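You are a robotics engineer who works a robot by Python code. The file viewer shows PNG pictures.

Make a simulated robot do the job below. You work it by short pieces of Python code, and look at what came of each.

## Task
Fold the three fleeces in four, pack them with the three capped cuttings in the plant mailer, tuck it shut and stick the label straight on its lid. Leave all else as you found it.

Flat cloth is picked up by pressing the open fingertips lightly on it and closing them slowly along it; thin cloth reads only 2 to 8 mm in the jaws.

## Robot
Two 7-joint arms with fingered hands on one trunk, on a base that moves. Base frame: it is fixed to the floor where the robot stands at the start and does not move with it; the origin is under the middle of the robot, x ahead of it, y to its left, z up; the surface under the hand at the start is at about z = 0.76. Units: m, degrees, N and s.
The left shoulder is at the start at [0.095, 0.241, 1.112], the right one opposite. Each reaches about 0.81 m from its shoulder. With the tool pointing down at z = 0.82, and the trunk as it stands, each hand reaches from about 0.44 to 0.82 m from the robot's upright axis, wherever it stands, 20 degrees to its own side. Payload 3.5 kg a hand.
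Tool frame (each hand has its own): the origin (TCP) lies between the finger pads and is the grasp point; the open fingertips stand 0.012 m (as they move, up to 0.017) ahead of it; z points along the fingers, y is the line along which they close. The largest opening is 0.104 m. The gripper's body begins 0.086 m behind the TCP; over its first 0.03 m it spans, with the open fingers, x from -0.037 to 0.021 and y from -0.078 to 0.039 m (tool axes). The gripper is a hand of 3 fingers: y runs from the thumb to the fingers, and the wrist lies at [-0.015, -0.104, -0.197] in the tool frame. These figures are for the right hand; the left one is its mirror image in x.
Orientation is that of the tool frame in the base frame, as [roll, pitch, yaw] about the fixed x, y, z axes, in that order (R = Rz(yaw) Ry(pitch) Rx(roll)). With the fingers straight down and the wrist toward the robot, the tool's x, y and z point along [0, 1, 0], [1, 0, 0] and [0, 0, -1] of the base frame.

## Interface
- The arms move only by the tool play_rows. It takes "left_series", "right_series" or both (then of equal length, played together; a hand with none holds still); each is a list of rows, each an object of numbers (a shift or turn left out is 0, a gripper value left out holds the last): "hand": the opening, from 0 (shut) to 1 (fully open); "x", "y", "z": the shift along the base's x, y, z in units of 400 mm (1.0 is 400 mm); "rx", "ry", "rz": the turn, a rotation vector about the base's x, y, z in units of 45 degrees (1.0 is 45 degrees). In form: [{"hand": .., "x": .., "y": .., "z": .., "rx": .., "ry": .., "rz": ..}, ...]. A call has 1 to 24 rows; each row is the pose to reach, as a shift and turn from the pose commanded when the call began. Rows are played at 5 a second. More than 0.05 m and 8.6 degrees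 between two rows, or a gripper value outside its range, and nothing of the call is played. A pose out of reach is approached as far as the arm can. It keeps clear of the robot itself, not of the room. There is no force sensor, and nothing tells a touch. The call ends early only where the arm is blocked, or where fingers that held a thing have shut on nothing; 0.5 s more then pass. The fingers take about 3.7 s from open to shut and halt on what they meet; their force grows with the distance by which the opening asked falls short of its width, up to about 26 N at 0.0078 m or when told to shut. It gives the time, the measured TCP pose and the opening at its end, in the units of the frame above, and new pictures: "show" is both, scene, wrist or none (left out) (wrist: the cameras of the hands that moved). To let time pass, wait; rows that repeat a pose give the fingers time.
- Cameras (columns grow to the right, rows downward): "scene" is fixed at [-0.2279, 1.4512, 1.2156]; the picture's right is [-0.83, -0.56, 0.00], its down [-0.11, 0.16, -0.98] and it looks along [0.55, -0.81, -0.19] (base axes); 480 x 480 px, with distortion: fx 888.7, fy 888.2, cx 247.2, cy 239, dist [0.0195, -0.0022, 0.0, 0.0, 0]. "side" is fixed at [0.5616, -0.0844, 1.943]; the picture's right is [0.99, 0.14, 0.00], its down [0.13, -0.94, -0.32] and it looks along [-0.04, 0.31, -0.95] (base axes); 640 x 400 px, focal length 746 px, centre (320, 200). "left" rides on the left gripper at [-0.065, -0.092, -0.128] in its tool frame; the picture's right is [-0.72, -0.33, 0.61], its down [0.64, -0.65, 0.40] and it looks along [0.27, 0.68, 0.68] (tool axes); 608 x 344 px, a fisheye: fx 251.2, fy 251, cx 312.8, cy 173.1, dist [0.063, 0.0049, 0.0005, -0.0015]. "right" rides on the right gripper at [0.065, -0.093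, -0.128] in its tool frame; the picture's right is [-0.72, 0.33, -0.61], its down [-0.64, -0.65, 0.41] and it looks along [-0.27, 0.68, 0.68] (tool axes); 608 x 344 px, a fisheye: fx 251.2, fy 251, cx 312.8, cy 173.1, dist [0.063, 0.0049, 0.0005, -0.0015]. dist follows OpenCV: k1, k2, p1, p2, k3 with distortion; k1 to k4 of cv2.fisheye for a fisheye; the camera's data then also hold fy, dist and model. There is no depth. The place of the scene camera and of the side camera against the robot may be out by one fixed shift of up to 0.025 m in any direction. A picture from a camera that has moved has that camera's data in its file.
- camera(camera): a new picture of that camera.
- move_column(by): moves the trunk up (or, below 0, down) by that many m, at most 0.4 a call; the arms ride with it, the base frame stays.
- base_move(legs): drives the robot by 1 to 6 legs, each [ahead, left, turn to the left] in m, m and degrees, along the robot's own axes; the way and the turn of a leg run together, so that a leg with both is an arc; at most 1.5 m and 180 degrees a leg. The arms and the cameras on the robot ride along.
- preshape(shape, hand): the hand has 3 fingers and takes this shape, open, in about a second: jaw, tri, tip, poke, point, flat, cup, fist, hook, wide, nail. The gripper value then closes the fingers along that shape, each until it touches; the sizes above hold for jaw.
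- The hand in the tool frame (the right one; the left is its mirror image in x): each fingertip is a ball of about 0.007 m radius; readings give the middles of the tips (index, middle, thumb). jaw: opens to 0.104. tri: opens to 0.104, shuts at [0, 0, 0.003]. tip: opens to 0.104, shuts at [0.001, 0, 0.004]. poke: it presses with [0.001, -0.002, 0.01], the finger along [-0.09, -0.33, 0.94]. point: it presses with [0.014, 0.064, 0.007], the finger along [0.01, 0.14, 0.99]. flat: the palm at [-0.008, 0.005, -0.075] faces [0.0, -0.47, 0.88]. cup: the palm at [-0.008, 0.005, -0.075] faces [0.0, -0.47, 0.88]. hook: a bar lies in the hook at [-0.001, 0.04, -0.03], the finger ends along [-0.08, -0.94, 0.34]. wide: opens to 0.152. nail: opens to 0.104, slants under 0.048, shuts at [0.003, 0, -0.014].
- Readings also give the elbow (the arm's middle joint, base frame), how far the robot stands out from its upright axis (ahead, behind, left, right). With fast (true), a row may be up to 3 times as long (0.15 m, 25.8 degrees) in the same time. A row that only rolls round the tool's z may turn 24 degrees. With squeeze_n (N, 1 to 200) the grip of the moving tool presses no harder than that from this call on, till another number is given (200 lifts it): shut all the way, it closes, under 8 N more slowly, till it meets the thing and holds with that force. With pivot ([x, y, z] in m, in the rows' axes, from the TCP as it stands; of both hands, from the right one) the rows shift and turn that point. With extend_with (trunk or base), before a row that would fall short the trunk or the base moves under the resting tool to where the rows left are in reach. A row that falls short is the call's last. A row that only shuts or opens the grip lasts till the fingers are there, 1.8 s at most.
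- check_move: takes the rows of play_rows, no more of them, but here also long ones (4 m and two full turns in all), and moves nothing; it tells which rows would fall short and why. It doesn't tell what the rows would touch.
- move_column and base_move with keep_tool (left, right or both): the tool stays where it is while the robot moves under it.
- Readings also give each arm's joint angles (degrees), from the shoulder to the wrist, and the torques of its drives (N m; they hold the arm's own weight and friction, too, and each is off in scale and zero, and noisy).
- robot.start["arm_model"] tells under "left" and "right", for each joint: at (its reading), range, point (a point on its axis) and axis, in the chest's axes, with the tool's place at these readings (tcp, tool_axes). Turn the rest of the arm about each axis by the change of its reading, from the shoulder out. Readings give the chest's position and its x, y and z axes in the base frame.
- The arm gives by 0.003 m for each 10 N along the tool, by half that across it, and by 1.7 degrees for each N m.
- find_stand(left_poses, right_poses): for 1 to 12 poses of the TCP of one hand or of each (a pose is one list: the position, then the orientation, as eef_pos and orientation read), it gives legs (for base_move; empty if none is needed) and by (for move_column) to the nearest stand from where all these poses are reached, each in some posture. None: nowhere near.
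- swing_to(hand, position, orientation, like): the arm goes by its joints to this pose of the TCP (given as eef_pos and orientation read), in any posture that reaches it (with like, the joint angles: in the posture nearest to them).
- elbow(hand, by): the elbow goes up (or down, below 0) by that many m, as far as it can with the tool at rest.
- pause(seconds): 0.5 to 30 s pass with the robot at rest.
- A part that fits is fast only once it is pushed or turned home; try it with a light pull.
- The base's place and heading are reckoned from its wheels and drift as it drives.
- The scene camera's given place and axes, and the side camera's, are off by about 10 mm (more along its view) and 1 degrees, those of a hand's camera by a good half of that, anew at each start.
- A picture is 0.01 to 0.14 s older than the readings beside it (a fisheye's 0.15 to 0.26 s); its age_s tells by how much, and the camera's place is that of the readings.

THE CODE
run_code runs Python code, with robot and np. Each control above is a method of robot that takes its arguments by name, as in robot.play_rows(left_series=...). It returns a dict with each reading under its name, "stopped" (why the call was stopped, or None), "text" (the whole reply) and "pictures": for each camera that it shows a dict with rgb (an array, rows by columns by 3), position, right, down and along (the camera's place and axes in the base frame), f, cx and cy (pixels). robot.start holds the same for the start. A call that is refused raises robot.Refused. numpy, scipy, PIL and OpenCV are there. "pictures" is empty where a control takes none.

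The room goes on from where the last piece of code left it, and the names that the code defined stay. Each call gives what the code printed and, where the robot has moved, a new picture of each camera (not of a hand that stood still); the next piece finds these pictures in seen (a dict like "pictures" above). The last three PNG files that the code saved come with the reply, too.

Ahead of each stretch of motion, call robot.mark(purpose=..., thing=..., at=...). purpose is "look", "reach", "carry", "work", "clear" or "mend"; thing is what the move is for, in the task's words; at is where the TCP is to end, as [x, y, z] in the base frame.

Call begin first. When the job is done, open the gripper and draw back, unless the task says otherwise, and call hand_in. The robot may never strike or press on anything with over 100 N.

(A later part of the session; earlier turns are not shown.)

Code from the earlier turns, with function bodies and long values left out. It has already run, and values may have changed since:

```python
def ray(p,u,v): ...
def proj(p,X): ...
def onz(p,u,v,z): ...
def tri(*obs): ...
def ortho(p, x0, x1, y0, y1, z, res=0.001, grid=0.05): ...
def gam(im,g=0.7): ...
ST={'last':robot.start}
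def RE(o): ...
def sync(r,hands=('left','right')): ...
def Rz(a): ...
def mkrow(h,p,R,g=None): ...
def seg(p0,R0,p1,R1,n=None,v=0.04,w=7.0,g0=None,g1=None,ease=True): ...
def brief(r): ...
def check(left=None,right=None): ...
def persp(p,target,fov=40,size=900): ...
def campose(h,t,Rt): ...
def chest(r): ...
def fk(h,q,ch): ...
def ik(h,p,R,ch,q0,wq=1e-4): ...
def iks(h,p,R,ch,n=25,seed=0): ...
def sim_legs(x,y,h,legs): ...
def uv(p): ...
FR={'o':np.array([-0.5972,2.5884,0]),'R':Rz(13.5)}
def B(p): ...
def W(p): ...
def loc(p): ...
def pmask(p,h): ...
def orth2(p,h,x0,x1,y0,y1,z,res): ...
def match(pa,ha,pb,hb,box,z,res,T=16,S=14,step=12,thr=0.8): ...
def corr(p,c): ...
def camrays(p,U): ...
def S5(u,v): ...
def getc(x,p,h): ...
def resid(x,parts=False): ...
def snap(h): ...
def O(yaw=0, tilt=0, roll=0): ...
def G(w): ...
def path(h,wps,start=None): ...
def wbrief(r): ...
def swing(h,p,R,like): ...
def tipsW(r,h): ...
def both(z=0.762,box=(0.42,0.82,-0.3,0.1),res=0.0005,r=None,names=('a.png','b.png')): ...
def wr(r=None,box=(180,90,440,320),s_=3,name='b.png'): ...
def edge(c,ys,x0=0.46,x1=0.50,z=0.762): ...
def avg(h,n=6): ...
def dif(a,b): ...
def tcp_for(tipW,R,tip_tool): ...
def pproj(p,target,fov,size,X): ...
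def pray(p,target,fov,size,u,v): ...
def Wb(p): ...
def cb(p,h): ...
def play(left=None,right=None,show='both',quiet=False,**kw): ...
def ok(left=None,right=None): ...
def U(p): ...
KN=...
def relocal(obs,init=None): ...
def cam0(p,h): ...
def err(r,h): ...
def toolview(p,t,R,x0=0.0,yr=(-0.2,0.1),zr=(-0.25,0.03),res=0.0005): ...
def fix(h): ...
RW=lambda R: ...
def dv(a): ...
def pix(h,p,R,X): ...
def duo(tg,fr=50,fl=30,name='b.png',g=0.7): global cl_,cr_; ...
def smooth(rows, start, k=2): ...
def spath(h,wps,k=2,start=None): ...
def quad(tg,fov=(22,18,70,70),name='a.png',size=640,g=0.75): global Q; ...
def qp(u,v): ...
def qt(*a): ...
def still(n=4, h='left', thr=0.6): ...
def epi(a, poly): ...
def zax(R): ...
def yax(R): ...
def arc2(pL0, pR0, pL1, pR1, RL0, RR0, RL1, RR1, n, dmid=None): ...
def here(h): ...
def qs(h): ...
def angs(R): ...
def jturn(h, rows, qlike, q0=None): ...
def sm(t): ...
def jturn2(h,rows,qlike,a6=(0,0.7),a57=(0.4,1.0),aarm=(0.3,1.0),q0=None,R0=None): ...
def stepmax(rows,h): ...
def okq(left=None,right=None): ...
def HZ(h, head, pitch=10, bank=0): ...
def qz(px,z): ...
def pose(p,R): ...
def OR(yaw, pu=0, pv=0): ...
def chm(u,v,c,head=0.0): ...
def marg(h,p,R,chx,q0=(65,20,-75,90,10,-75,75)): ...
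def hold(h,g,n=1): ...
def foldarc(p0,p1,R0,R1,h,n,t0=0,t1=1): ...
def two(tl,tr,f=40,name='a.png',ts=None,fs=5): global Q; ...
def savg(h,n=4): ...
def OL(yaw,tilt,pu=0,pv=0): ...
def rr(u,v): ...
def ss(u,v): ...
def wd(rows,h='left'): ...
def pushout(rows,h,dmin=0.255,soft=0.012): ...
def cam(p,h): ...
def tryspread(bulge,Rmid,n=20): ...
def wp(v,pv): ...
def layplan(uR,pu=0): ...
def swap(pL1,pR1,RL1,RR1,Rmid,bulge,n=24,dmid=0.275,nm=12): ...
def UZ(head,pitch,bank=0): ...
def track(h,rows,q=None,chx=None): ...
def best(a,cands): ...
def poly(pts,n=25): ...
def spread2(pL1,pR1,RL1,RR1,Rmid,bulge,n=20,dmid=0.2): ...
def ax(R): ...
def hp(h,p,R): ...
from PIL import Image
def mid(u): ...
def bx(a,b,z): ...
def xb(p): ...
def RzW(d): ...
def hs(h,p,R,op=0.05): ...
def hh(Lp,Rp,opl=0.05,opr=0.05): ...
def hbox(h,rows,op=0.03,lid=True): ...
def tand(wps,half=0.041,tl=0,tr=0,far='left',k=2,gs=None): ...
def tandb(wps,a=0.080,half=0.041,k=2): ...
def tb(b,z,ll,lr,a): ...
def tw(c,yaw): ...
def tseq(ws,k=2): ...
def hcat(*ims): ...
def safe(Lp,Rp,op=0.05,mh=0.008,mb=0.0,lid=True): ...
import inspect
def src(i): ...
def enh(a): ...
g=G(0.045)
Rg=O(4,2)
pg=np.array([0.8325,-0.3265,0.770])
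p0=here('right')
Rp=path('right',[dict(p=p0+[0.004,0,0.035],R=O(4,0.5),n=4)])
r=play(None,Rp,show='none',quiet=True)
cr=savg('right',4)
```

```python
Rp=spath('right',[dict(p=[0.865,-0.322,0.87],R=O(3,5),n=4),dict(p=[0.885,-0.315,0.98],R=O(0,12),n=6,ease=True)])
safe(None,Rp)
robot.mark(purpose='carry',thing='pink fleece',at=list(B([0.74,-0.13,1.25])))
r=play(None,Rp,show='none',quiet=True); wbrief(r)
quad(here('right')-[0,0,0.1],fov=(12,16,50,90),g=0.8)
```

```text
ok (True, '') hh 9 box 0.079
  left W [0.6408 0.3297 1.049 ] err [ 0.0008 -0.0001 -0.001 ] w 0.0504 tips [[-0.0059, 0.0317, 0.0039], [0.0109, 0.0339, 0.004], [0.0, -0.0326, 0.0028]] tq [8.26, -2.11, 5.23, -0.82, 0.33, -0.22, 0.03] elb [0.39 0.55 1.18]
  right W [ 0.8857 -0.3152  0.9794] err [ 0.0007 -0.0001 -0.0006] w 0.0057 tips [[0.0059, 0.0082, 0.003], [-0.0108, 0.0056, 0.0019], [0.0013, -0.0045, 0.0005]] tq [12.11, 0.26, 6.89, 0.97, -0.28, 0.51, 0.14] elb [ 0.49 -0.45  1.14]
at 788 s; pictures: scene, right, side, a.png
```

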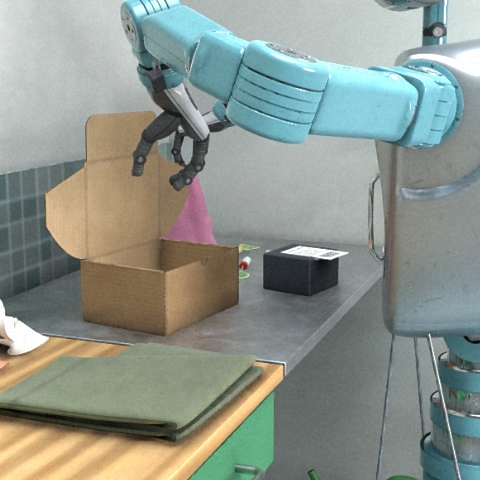

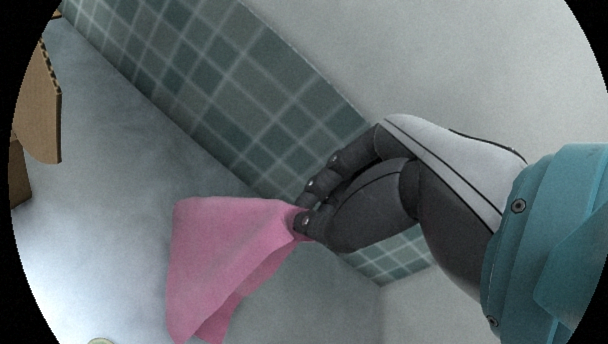

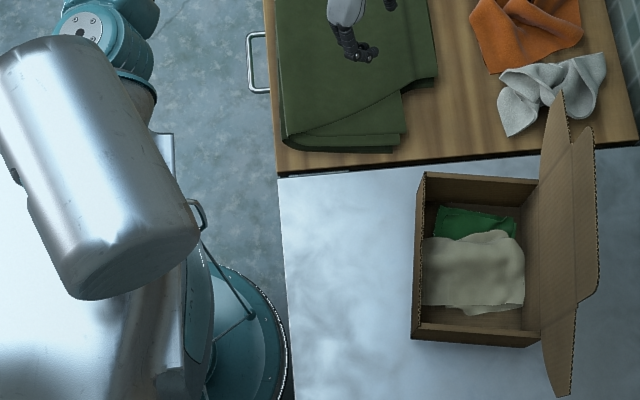

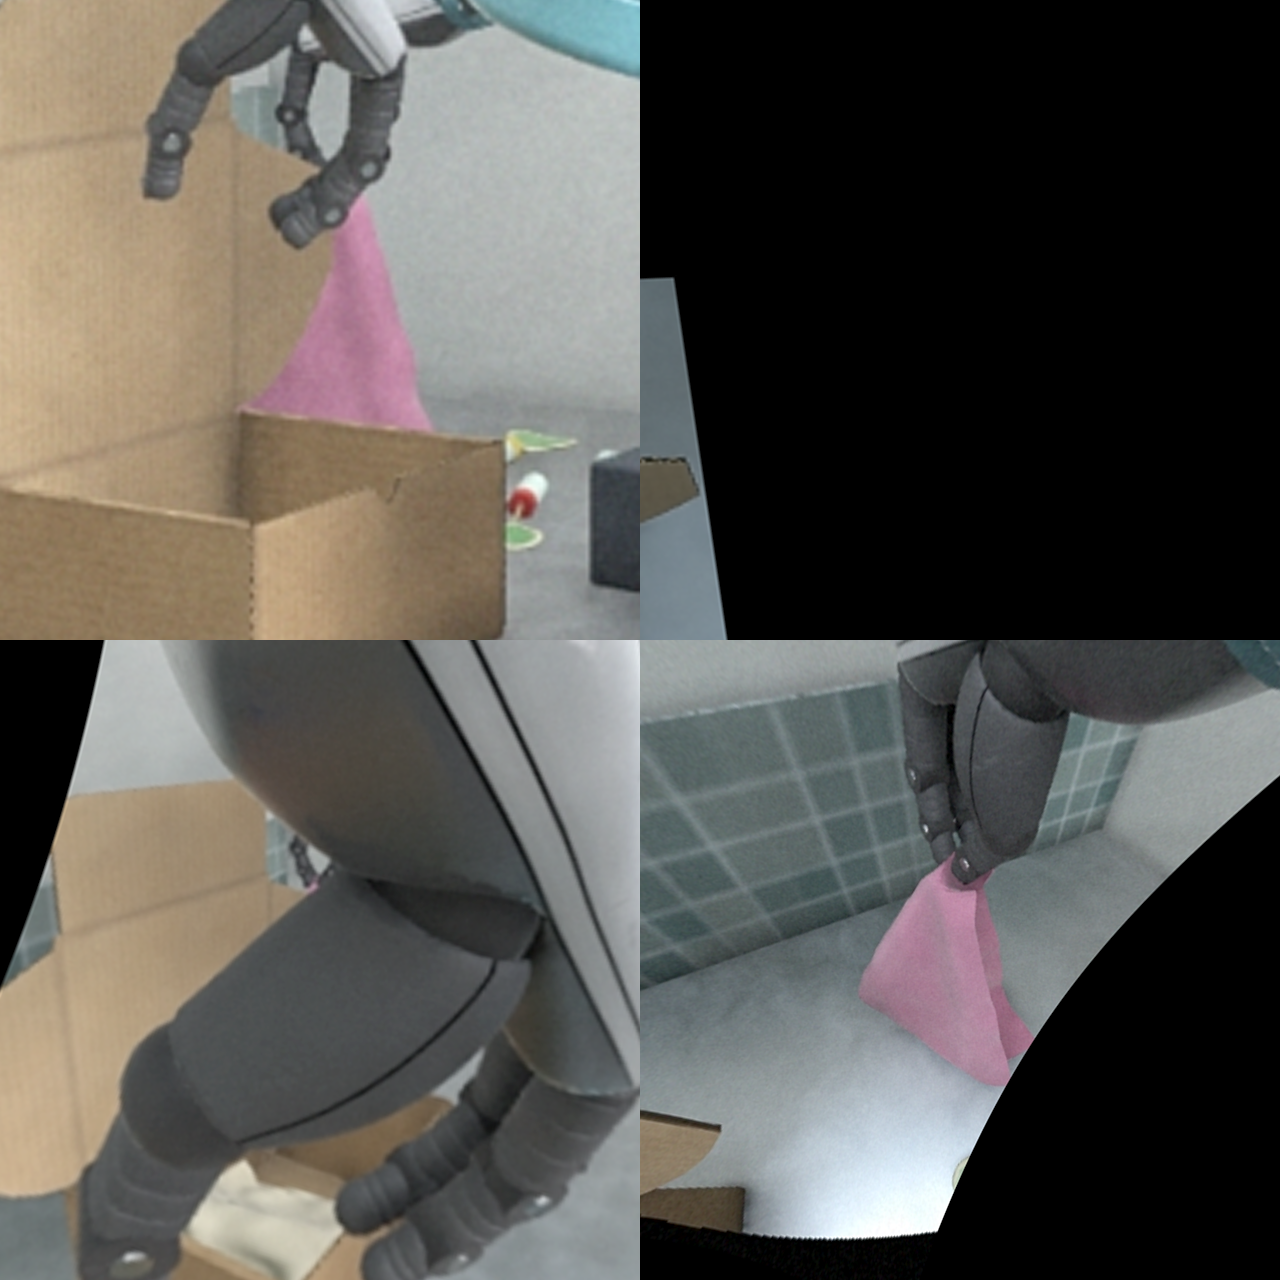

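```python
Rp=spath('right',[dict(p=[0.89,-0.32,1.15],R=O(0,20),n=8),dict(p=[0.85,-0.31,1.235],R=O(0,20),n=5),dict(p=[0.76,-0.26,1.255],R=O(0,12),n=6),dict(p=[0.72,-0.15,1.255],R=O(0,6),n=7,ease=True)])
safe(None,Rp); print(wd(Rp,'right').round(2),track('right',Rp)[-1])
robot.mark(purpose='carry',thing='pink fleece',at=list(B([0.55,-0.15,1.255])))
r=play(None,Rp,show='none',quiet=True); wbrief(r)
print(r['robot x, y, heading'])
quad(here('right')-[0,0,0.2],fov=(24,26,70,90),g=0.8)
```

```text
ok (True, '') hh 9 box 0.094
[0.45 0.45 0.45 0.45 0.46 0.46 0.46 0.46 0.46 0.46 0.46 0.46 0.46 0.46
 0.45 0.44 0.44 0.43 0.43 0.42 0.42 0.42 0.42 0.42 0.42 0.42] (array([ 131.7942,   39.1469,  -72.3368,   99.8828,   82.8744, -101.9821,
         58.9665]), np.float64(3.012929258408005e-07), array([ 0.5117, -0.3844,  1.2877]), array([ 0.5955, -0.1651,  1.4402]))
  left W [0.6409 0.3297 1.0489] err [ 0.0009 -0.0001 -0.0011] w 0.0504 tips [[-0.0059, 0.0317, 0.0039], [0.0109, 0.0339, 0.004], [0.0, -0.0326, 0.0028]] tq [8.2, -1.97, 5.25, -0.86, 0.34, -0.23, 0.02] elb [0.39 0.55 1.18]
  right W [ 0.72   -0.1495  1.254 ] err [-0.0001  0.0005 -0.001 ] w 0.0057 tips [[0.0059, 0.0082, 0.003], [-0.0108, 0.0056, 0.0019], [0.0013, -0.0045, 0.0005]] tq [9.91, -1.94, 5.14, -1.57, -0.34, 0.25, 0.04] elb [ 0.51 -0.38  1.29]
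[0.1878, 0.0565, 13.3]
at 796 s; pictures: scene, right, side, a.png
```

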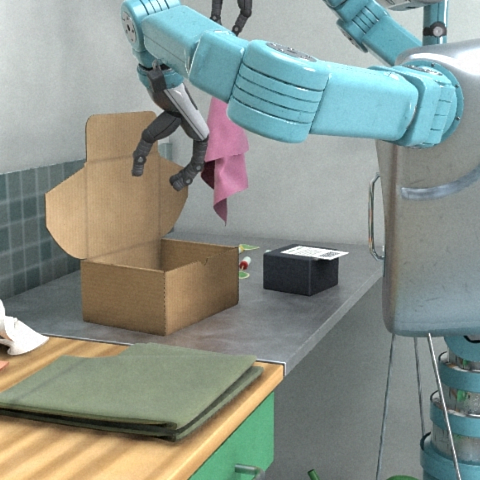

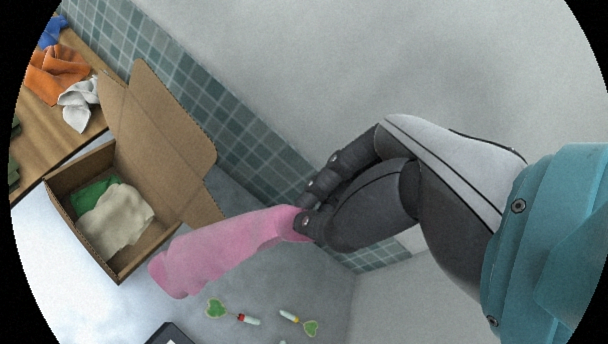

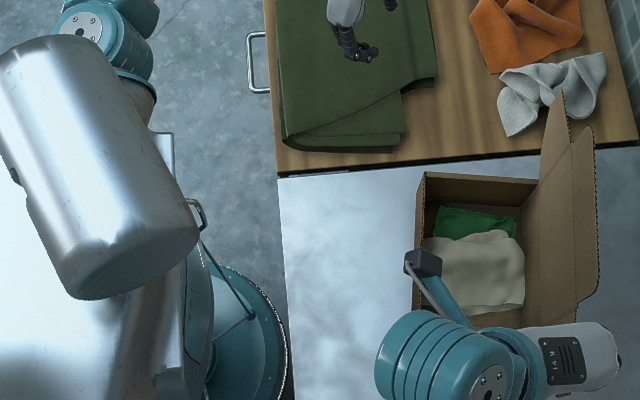

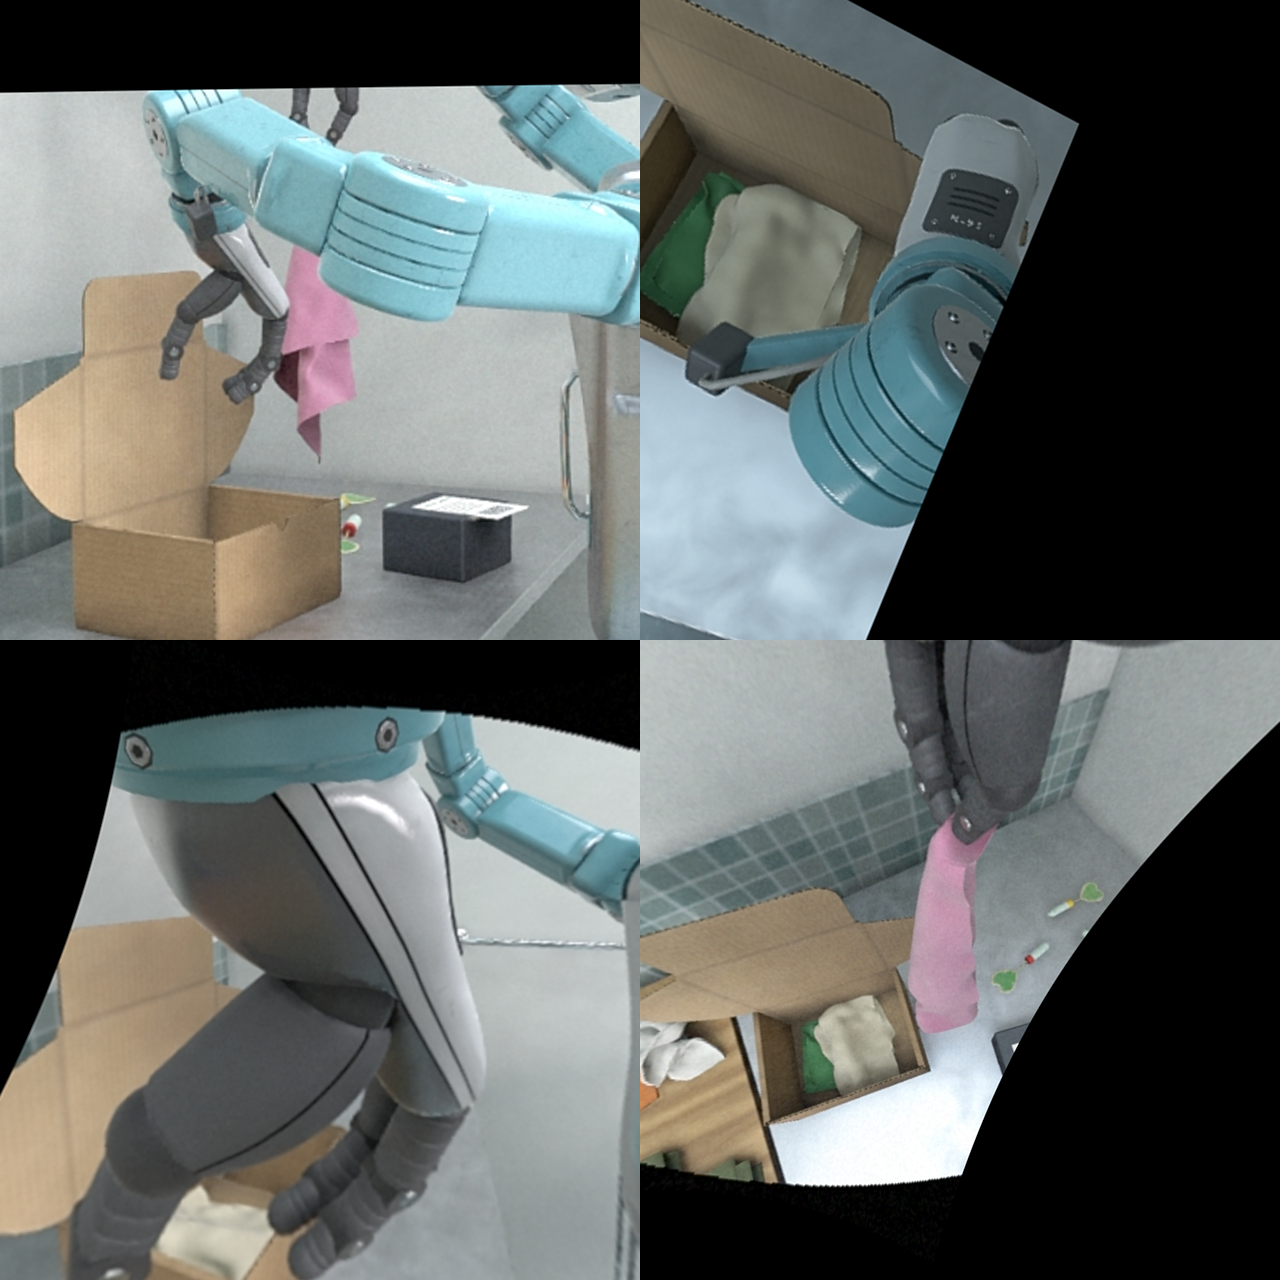

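```python
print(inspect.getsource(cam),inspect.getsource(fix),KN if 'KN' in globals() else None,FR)
robot.mark(purpose='carry',thing='pink fleece',at=list(B([0.55,-0.15,1.255])))
r=robot.base_move(legs=[[-0.17,0,0]]); print(r['stopped'],r['robot x, y, heading']); sync(r); ST['last']=r; wbrief(r)
print(W([r['robot x, y, heading'][0],r['robot x, y, heading'][1],0]))
quad(here('right')-[0,0,0.2],fov=(24,26,90,90),g=0.8)
```

```text
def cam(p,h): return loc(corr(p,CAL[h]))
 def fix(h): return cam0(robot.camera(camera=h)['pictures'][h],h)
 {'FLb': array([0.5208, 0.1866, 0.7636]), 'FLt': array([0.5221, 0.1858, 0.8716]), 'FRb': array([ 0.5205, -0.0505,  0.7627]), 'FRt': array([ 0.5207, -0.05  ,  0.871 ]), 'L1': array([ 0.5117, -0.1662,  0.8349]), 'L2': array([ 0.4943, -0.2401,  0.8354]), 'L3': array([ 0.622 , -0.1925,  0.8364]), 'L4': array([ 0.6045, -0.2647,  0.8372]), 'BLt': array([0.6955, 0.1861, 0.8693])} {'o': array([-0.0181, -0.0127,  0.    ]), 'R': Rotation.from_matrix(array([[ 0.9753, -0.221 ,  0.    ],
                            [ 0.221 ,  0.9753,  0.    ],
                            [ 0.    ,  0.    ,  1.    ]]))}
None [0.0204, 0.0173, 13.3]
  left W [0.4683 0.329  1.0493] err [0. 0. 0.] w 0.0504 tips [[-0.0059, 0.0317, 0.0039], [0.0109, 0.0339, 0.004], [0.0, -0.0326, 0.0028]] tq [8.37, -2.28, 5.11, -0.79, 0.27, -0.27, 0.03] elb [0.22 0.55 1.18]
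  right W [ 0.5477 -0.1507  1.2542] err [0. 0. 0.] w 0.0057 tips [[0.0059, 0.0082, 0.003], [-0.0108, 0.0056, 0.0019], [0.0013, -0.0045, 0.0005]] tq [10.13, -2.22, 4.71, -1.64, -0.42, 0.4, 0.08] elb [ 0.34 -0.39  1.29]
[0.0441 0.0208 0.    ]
at 799 s; pictures: scene, right, left, side, a.png
```

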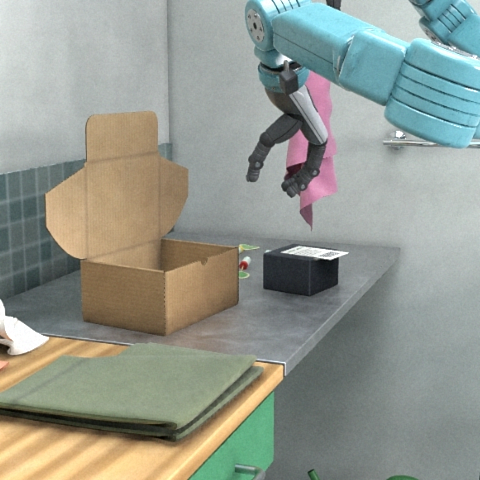

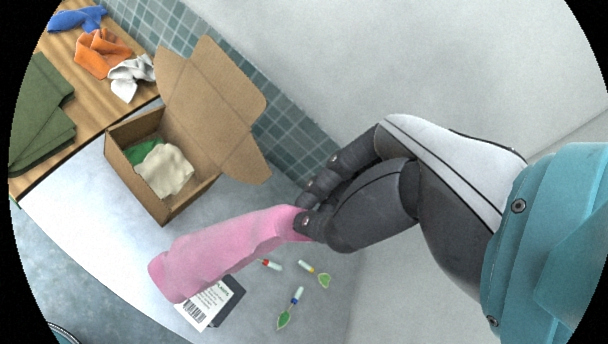

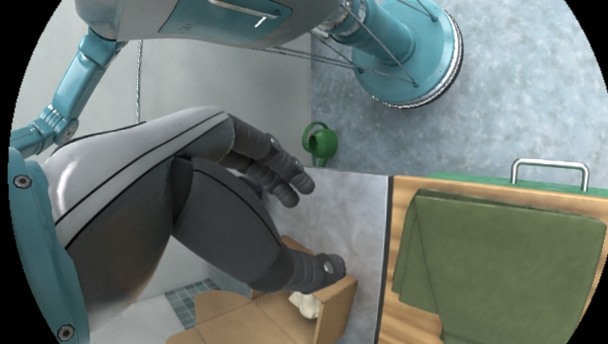

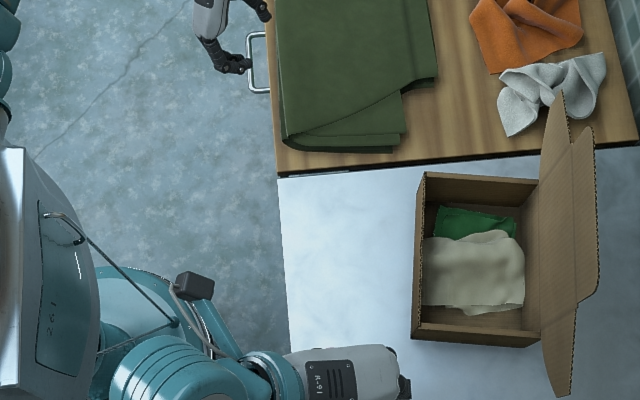

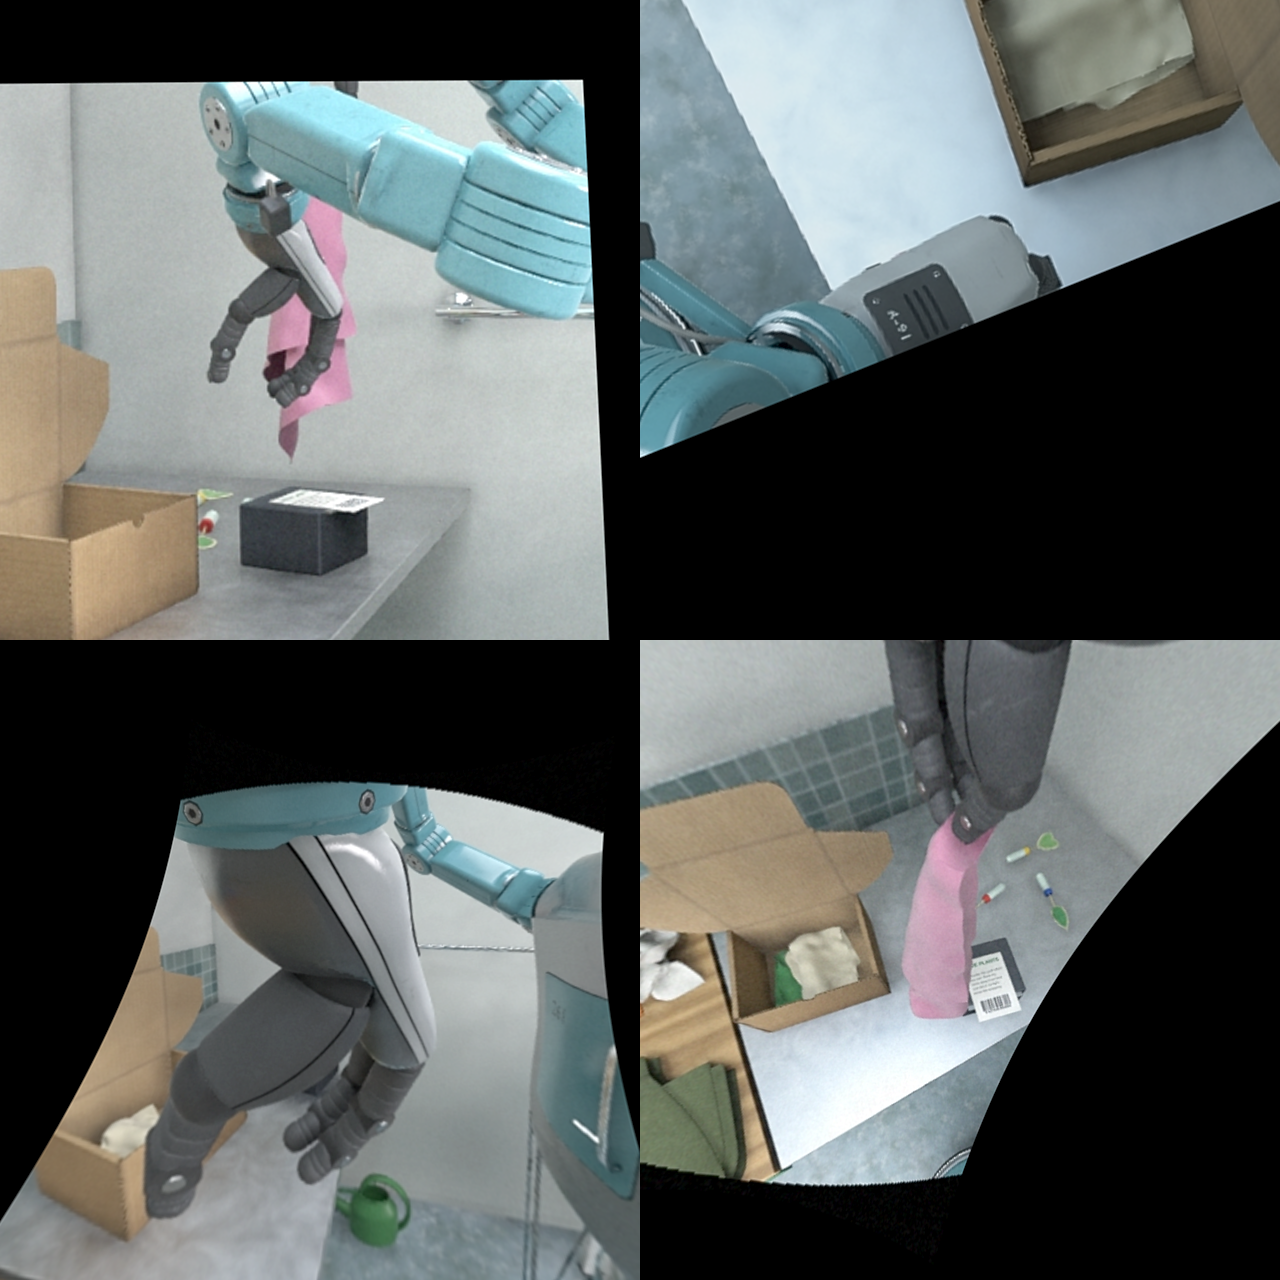

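```python
Rp=path('right',[dict(p=[0.555,-0.01,1.235],R=O(0,6),n=14)])
Lp=path('left',[dict(p=[0.50,0.185,1.02],R=UZ(-74,14),n=14,g0=G(0.05),g1=G(0.032))])
print(stepmax(Lp,'left'),wd(Lp).max(),track('left',Lp)[-1],track('right',Rp)[-1])
safe(Lp,Rp)
robot.mark(purpose='reach',thing='pink fleece',at=list(Lp[-1][0]))
r=play(Lp,Rp,show='none',quiet=True); wbrief(r)
still(10,'left')
quad([0.555,0.0,1.0],fov=(13,16,80,60),g=0.8,size=700)
```

```text
(6.3, np.float64(0.013)) 0.448 (array([ 84.0531,  59.4622, -80.0877,  90.7436, -18.7906,  80.9184,
         6.442 ]), np.float64(7.701453434968268e-07), array([0.2949, 0.51  , 1.1048]), array([0.5487, 0.3943, 1.0823])) (array([ 131.541 ,   16.9801,  -76.3412,   90.6176,   78.8541, -100.5137,
         71.6752]), np.float64(1.563056632506724e-07), array([ 0.3787, -0.2771,  1.3098]), array([ 0.4305, -0.0251,  1.4202]))
ok (True, '') hh 0.256 box 0.217
  left W [0.5002 0.1861 1.02  ] err [-0.0001  0.0011  0.    ] w 0.0337 tips [[-0.0061, 0.0227, 0.0034], [0.0113, 0.0234, 0.0039], [0.0004, -0.0244, 0.0031]] tq [12.21, 1.55, 5.88, 0.62, 0.95, 0.15, 0.01] elb [0.3  0.51 1.11]
  right W [ 0.5556 -0.0104  1.2352] err [ 0.0007 -0.0003  0.0002] w 0.0057 tips [[0.0059, 0.0082, 0.003], [-0.0108, 0.0056, 0.0019], [0.0013, -0.0045, 0.0005]] tq [11.34, 1.56, 5.32, -1.82, -0.43, 0.18, 0.04] elb [ 0.38 -0.28  1.31]
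diff 29.7 None | diff 22.7 None | diff 25.7 None | diff 23.4 None | diff 12.9 None | diff 2.7 None | diff 7.8 None | diff 25.0 None | diff 6.2 None |
at 809 s; pictures: scene, right, left, side, a.png
```

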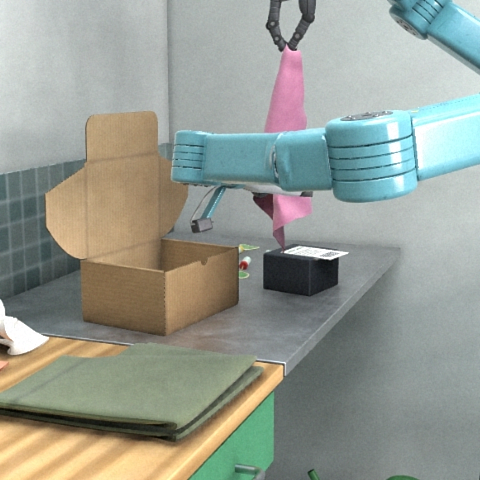

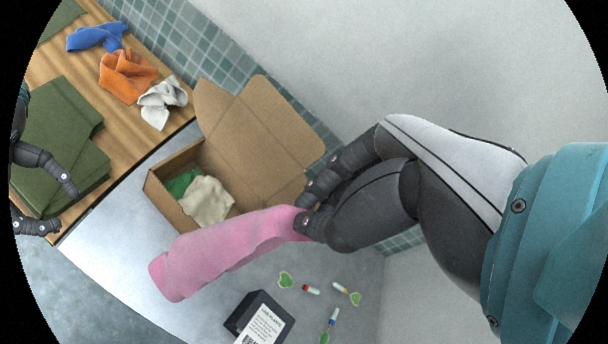

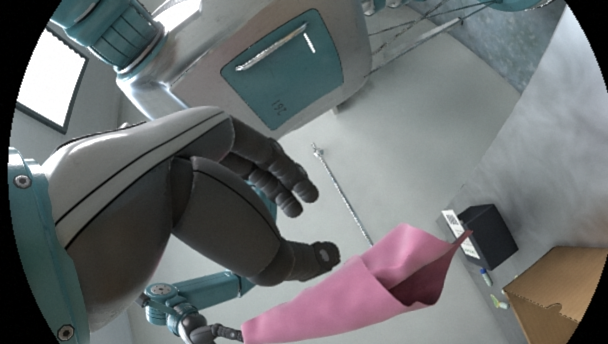

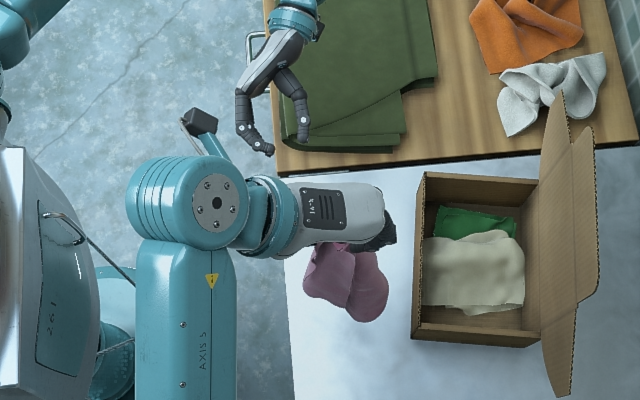

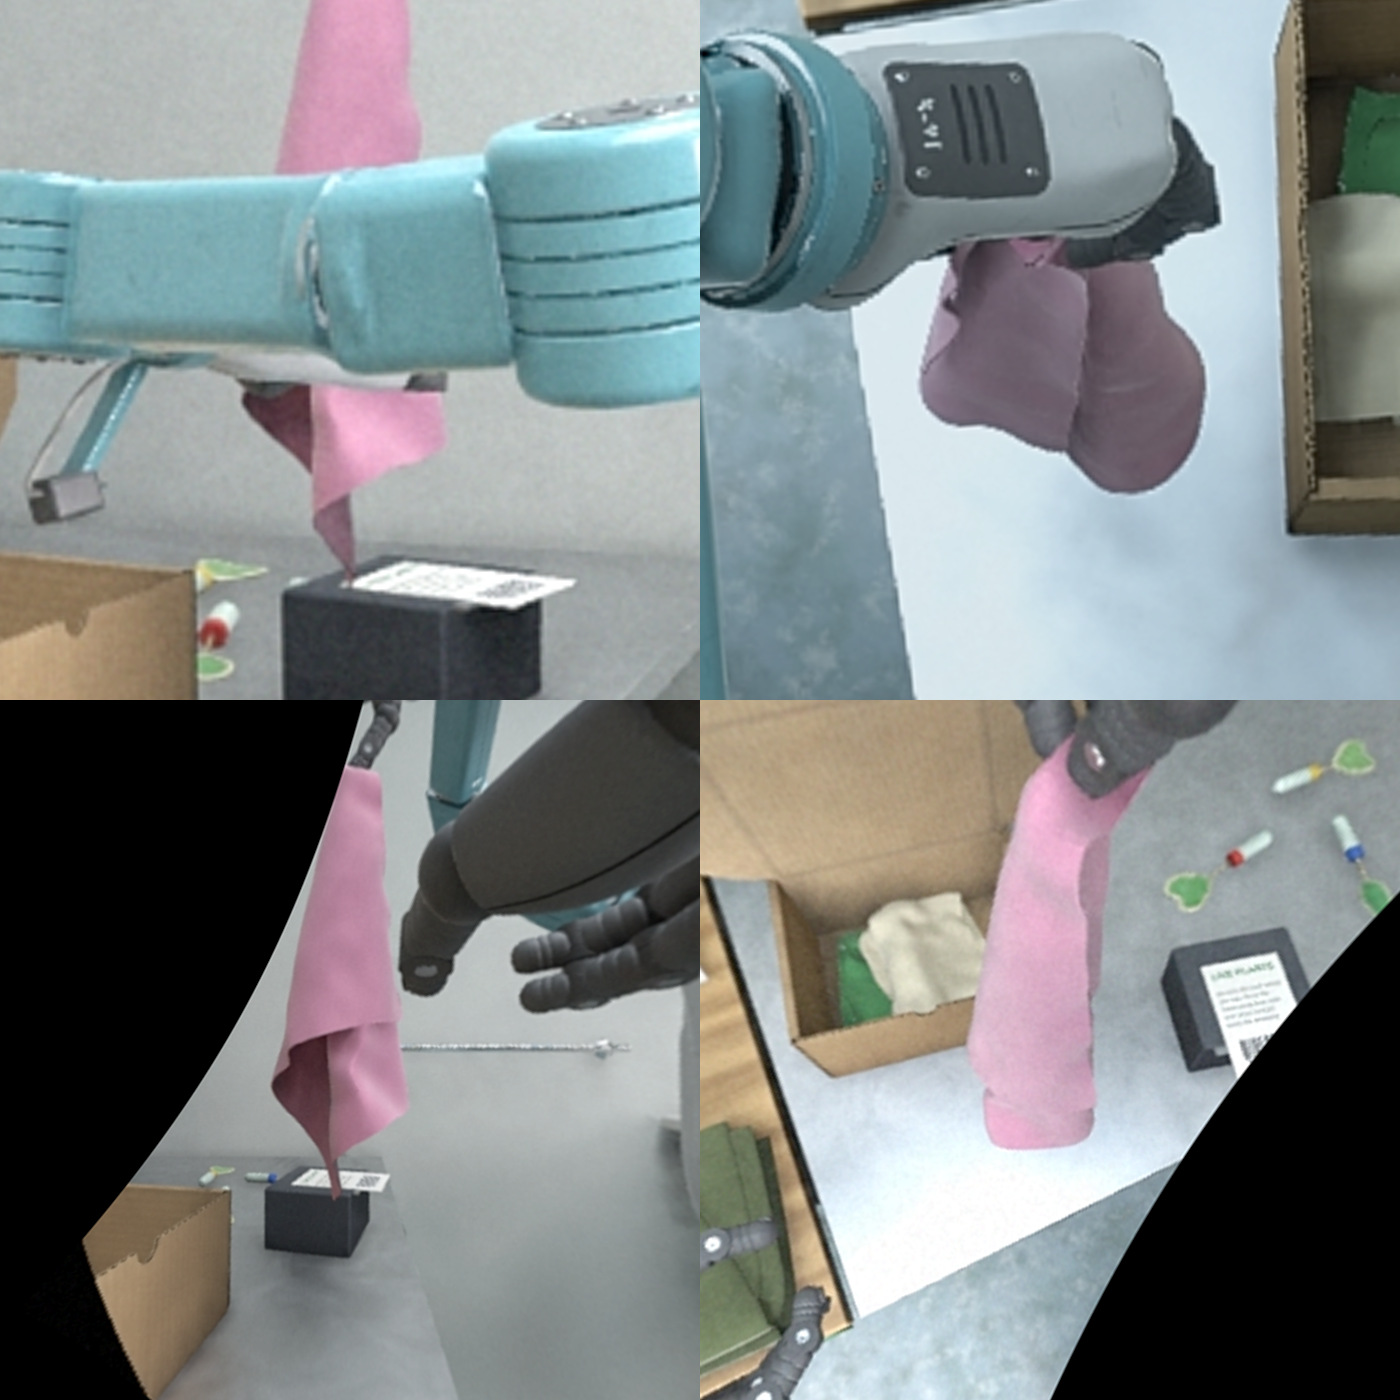

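```python
still(6,'left')
quad([0.53,-0.005,1.0],fov=(13,8,35,24),g=0.8,size=800)
print(robot.start['arm_model']['right']['range'],robot.start['arm_model']['left']['range'])
```

```text
diff 19.4 None | diff 18.9 None | diff 28.1 None | diff 2.4 None | diff 8.5 None | [[-66.0, 170.0], [-23.0, 147.0], [-147.0, 147.0], [2.0, 144.0], [-164.0, 164.0], [-115.0, 115.0], [-172.0, 172.0]] [[-66.0, 170.0], [-23.0, 147.0], [-147.0, 147.0], [2.0, 144.0], [-164.0, 164.0], [-115.0, 115.0], [-172.0, 172.0]]
at 809 s; pictures: a.png
```

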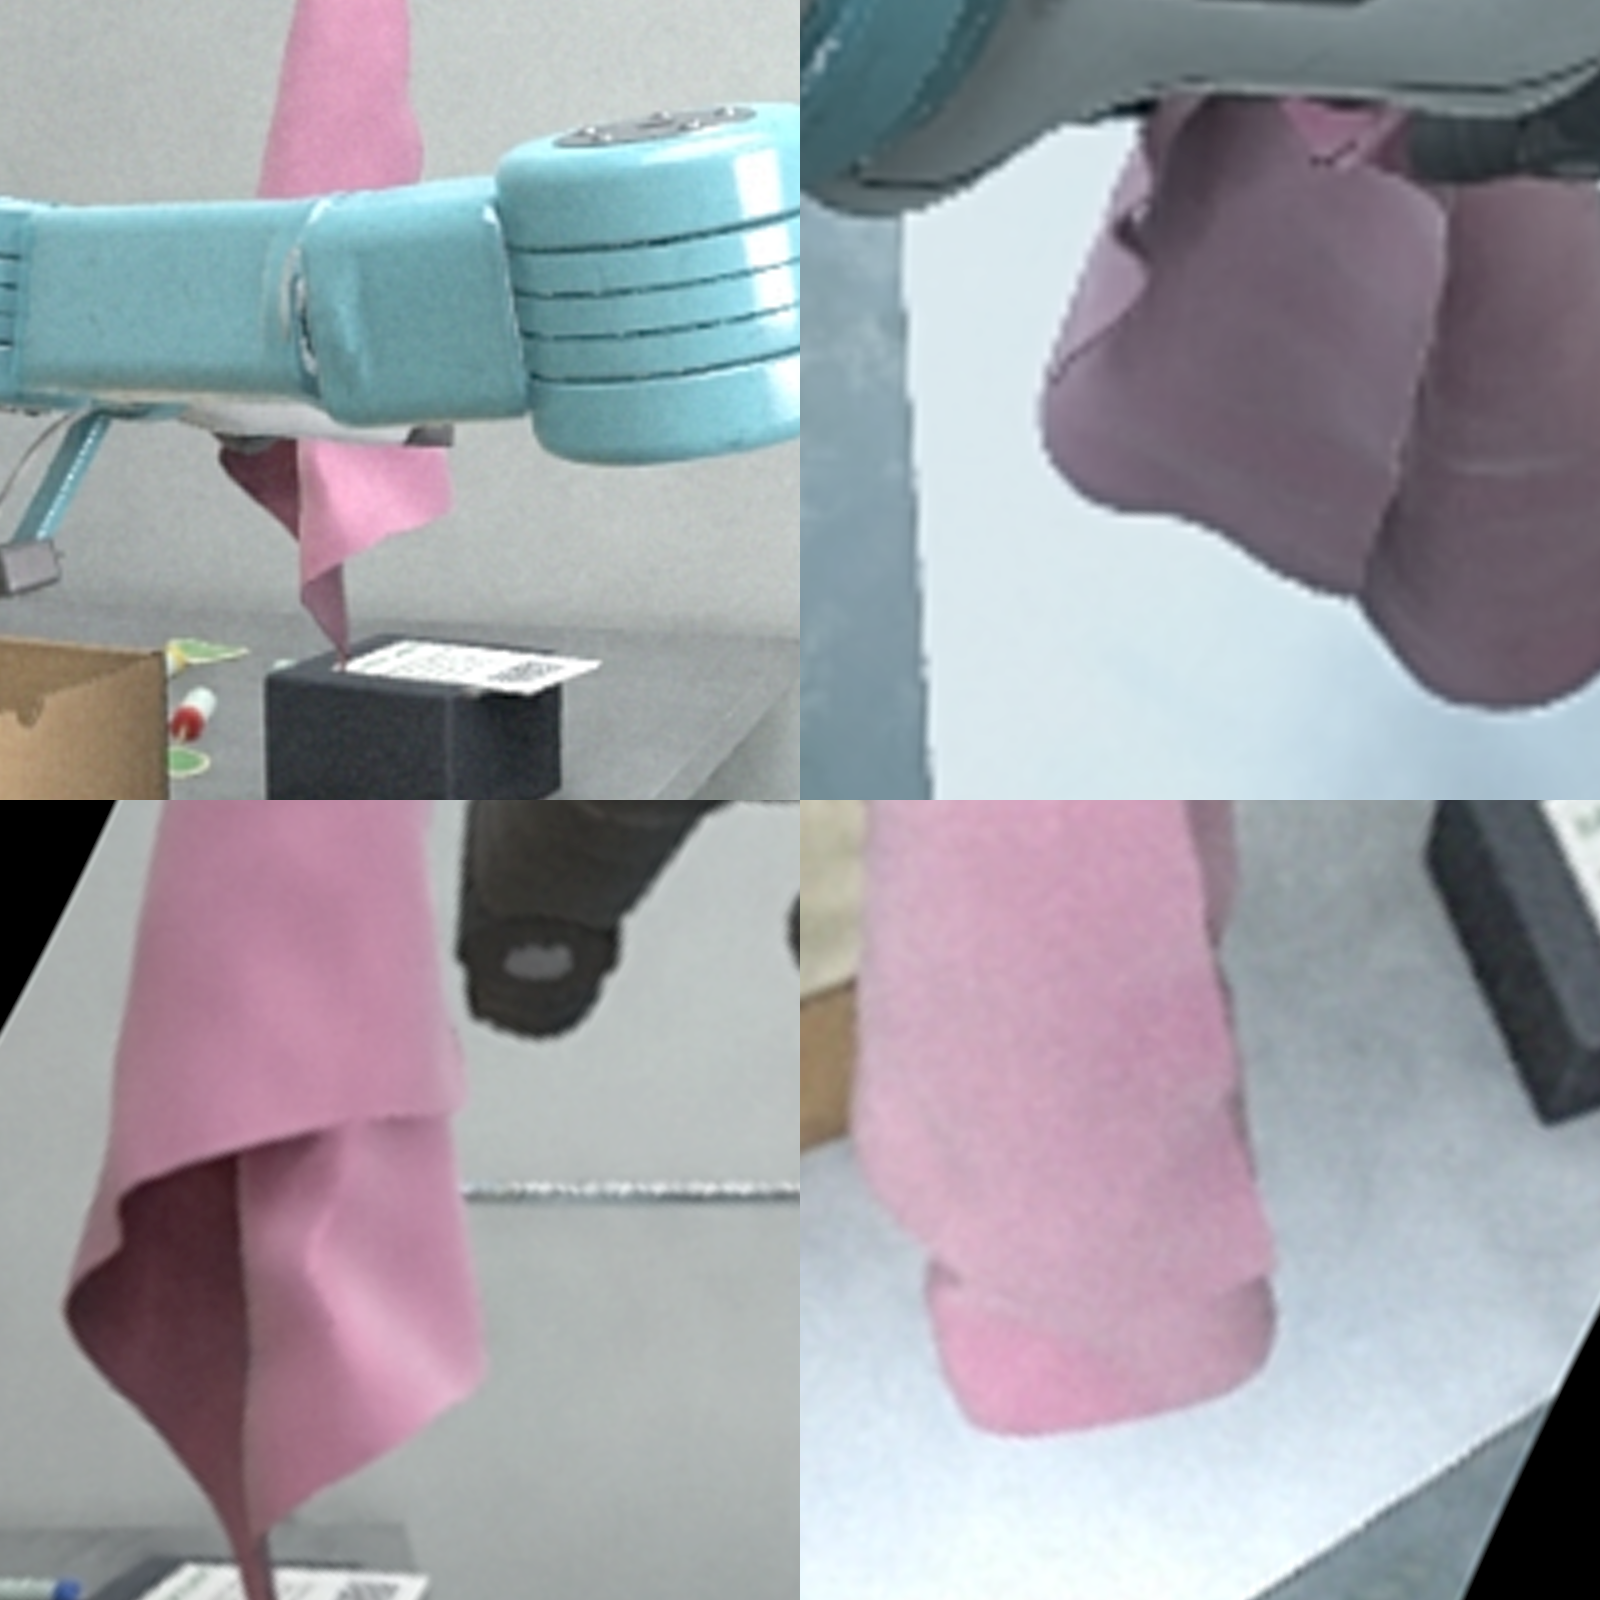

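```python
for P_,Rr in (([0.555,-0.04,1.235],OL(0,6,0,-55)),([0.555,-0.04,1.235],OL(0,20,0,-60)),([0.555,-0.04,1.235],RzW(25)*OL(0,10,0,-70)),([0.555,-0.04,1.235],RzW(15)*OL(0,10,0,-65))):
    Rp=path('right',[dict(p=P_,R=Rr,n=12)]); t=track('right',Rp)[-1]
    print(np.round(t[0]),round(t[1],4),t[2].round(2),wd(Rp,'right').max(),okq(None,Rp),stepmax(Rp,'right'))
```

```text
[ 143.   -4. -101.   79.   73. -115.   41.] 0.0 [ 0.35 -0.17  1.35] 0.486 (True, '') (5.7, np.float64(0.003))
[ 143.    1.  -99.   95.   64. -112.   43.] 0.0 [ 0.35 -0.19  1.35] 0.454 (True, '') (6.4, np.float64(0.003))
[ 144.    8.  -99.  108.   59. -104.   33.] 0.0 [ 0.35 -0.23  1.35] 0.45 (True, '') (7.7, np.float64(0.003))
[ 143.    3.  -99.   98.   64. -109.   36.] 0.0 [ 0.35 -0.2   1.35] 0.454 (True, '') (7.0, np.float64(0.003))
at 809 s; pictures: scene, side
```

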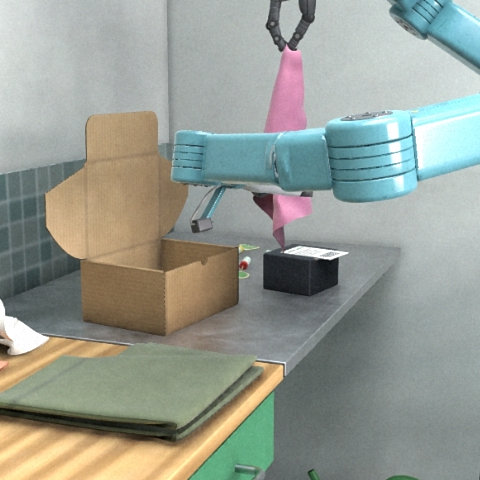

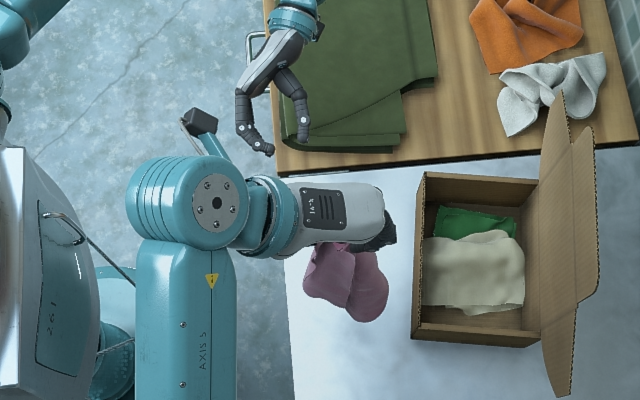

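```python
Rp=path('right',[dict(p=[0.555,-0.04,1.22],R=RzW(10)*OL(0,10,0,-65),n=12)])
Lh=hold('left',None,len(Rp)); print(okq(None,Rp),hh(Lh,Rp).min())
robot.mark(purpose='work',thing='pink fleece',at=list(Rp[-1][0]))
r=play(None,Rp,show='none',quiet=True); wbrief(r); print(qs('right'))
still(10,'left')
quad([0.55,-0.03,1.02],fov=(15,14,60,70),g=0.8,size=750)
```

```text
(True, '') 0.172
  left W [0.5003 0.1858 1.0199] err [ 0.0001  0.0009 -0.0001] w 0.0337 tips [[-0.0061, 0.0227, 0.0034], [0.0113, 0.0234, 0.0039], [0.0004, -0.0244, 0.0031]] tq [11.92, 1.79, 5.69, 0.94, 0.94, 0.06, 0.04] elb [0.3  0.51 1.11]
  right W [ 0.5553 -0.0403  1.2206] err [ 0.0003 -0.0002  0.0006] w 0.0057 tips [[0.0061, 0.009, 0.0028], [-0.0108, 0.0056, 0.0019], [0.0013, -0.0045, 0.0005]] tq [10.3, 3.58, 4.05, -3.06, -0.58, -0.36, 0.12] elb [ 0.35 -0.18  1.36]
[ 145.3   -0.8 -104.6   95.1   68.8 -108.2   40.5]
diff 57.3 None | diff 35.7 None | diff 30.3 None | diff 32.5 None | diff 35.6 None | diff 14.8 None | diff 26.6 None | diff 20.1 None | diff 31.5 None |
at 816 s; pictures: scene, right, side, a.png
```

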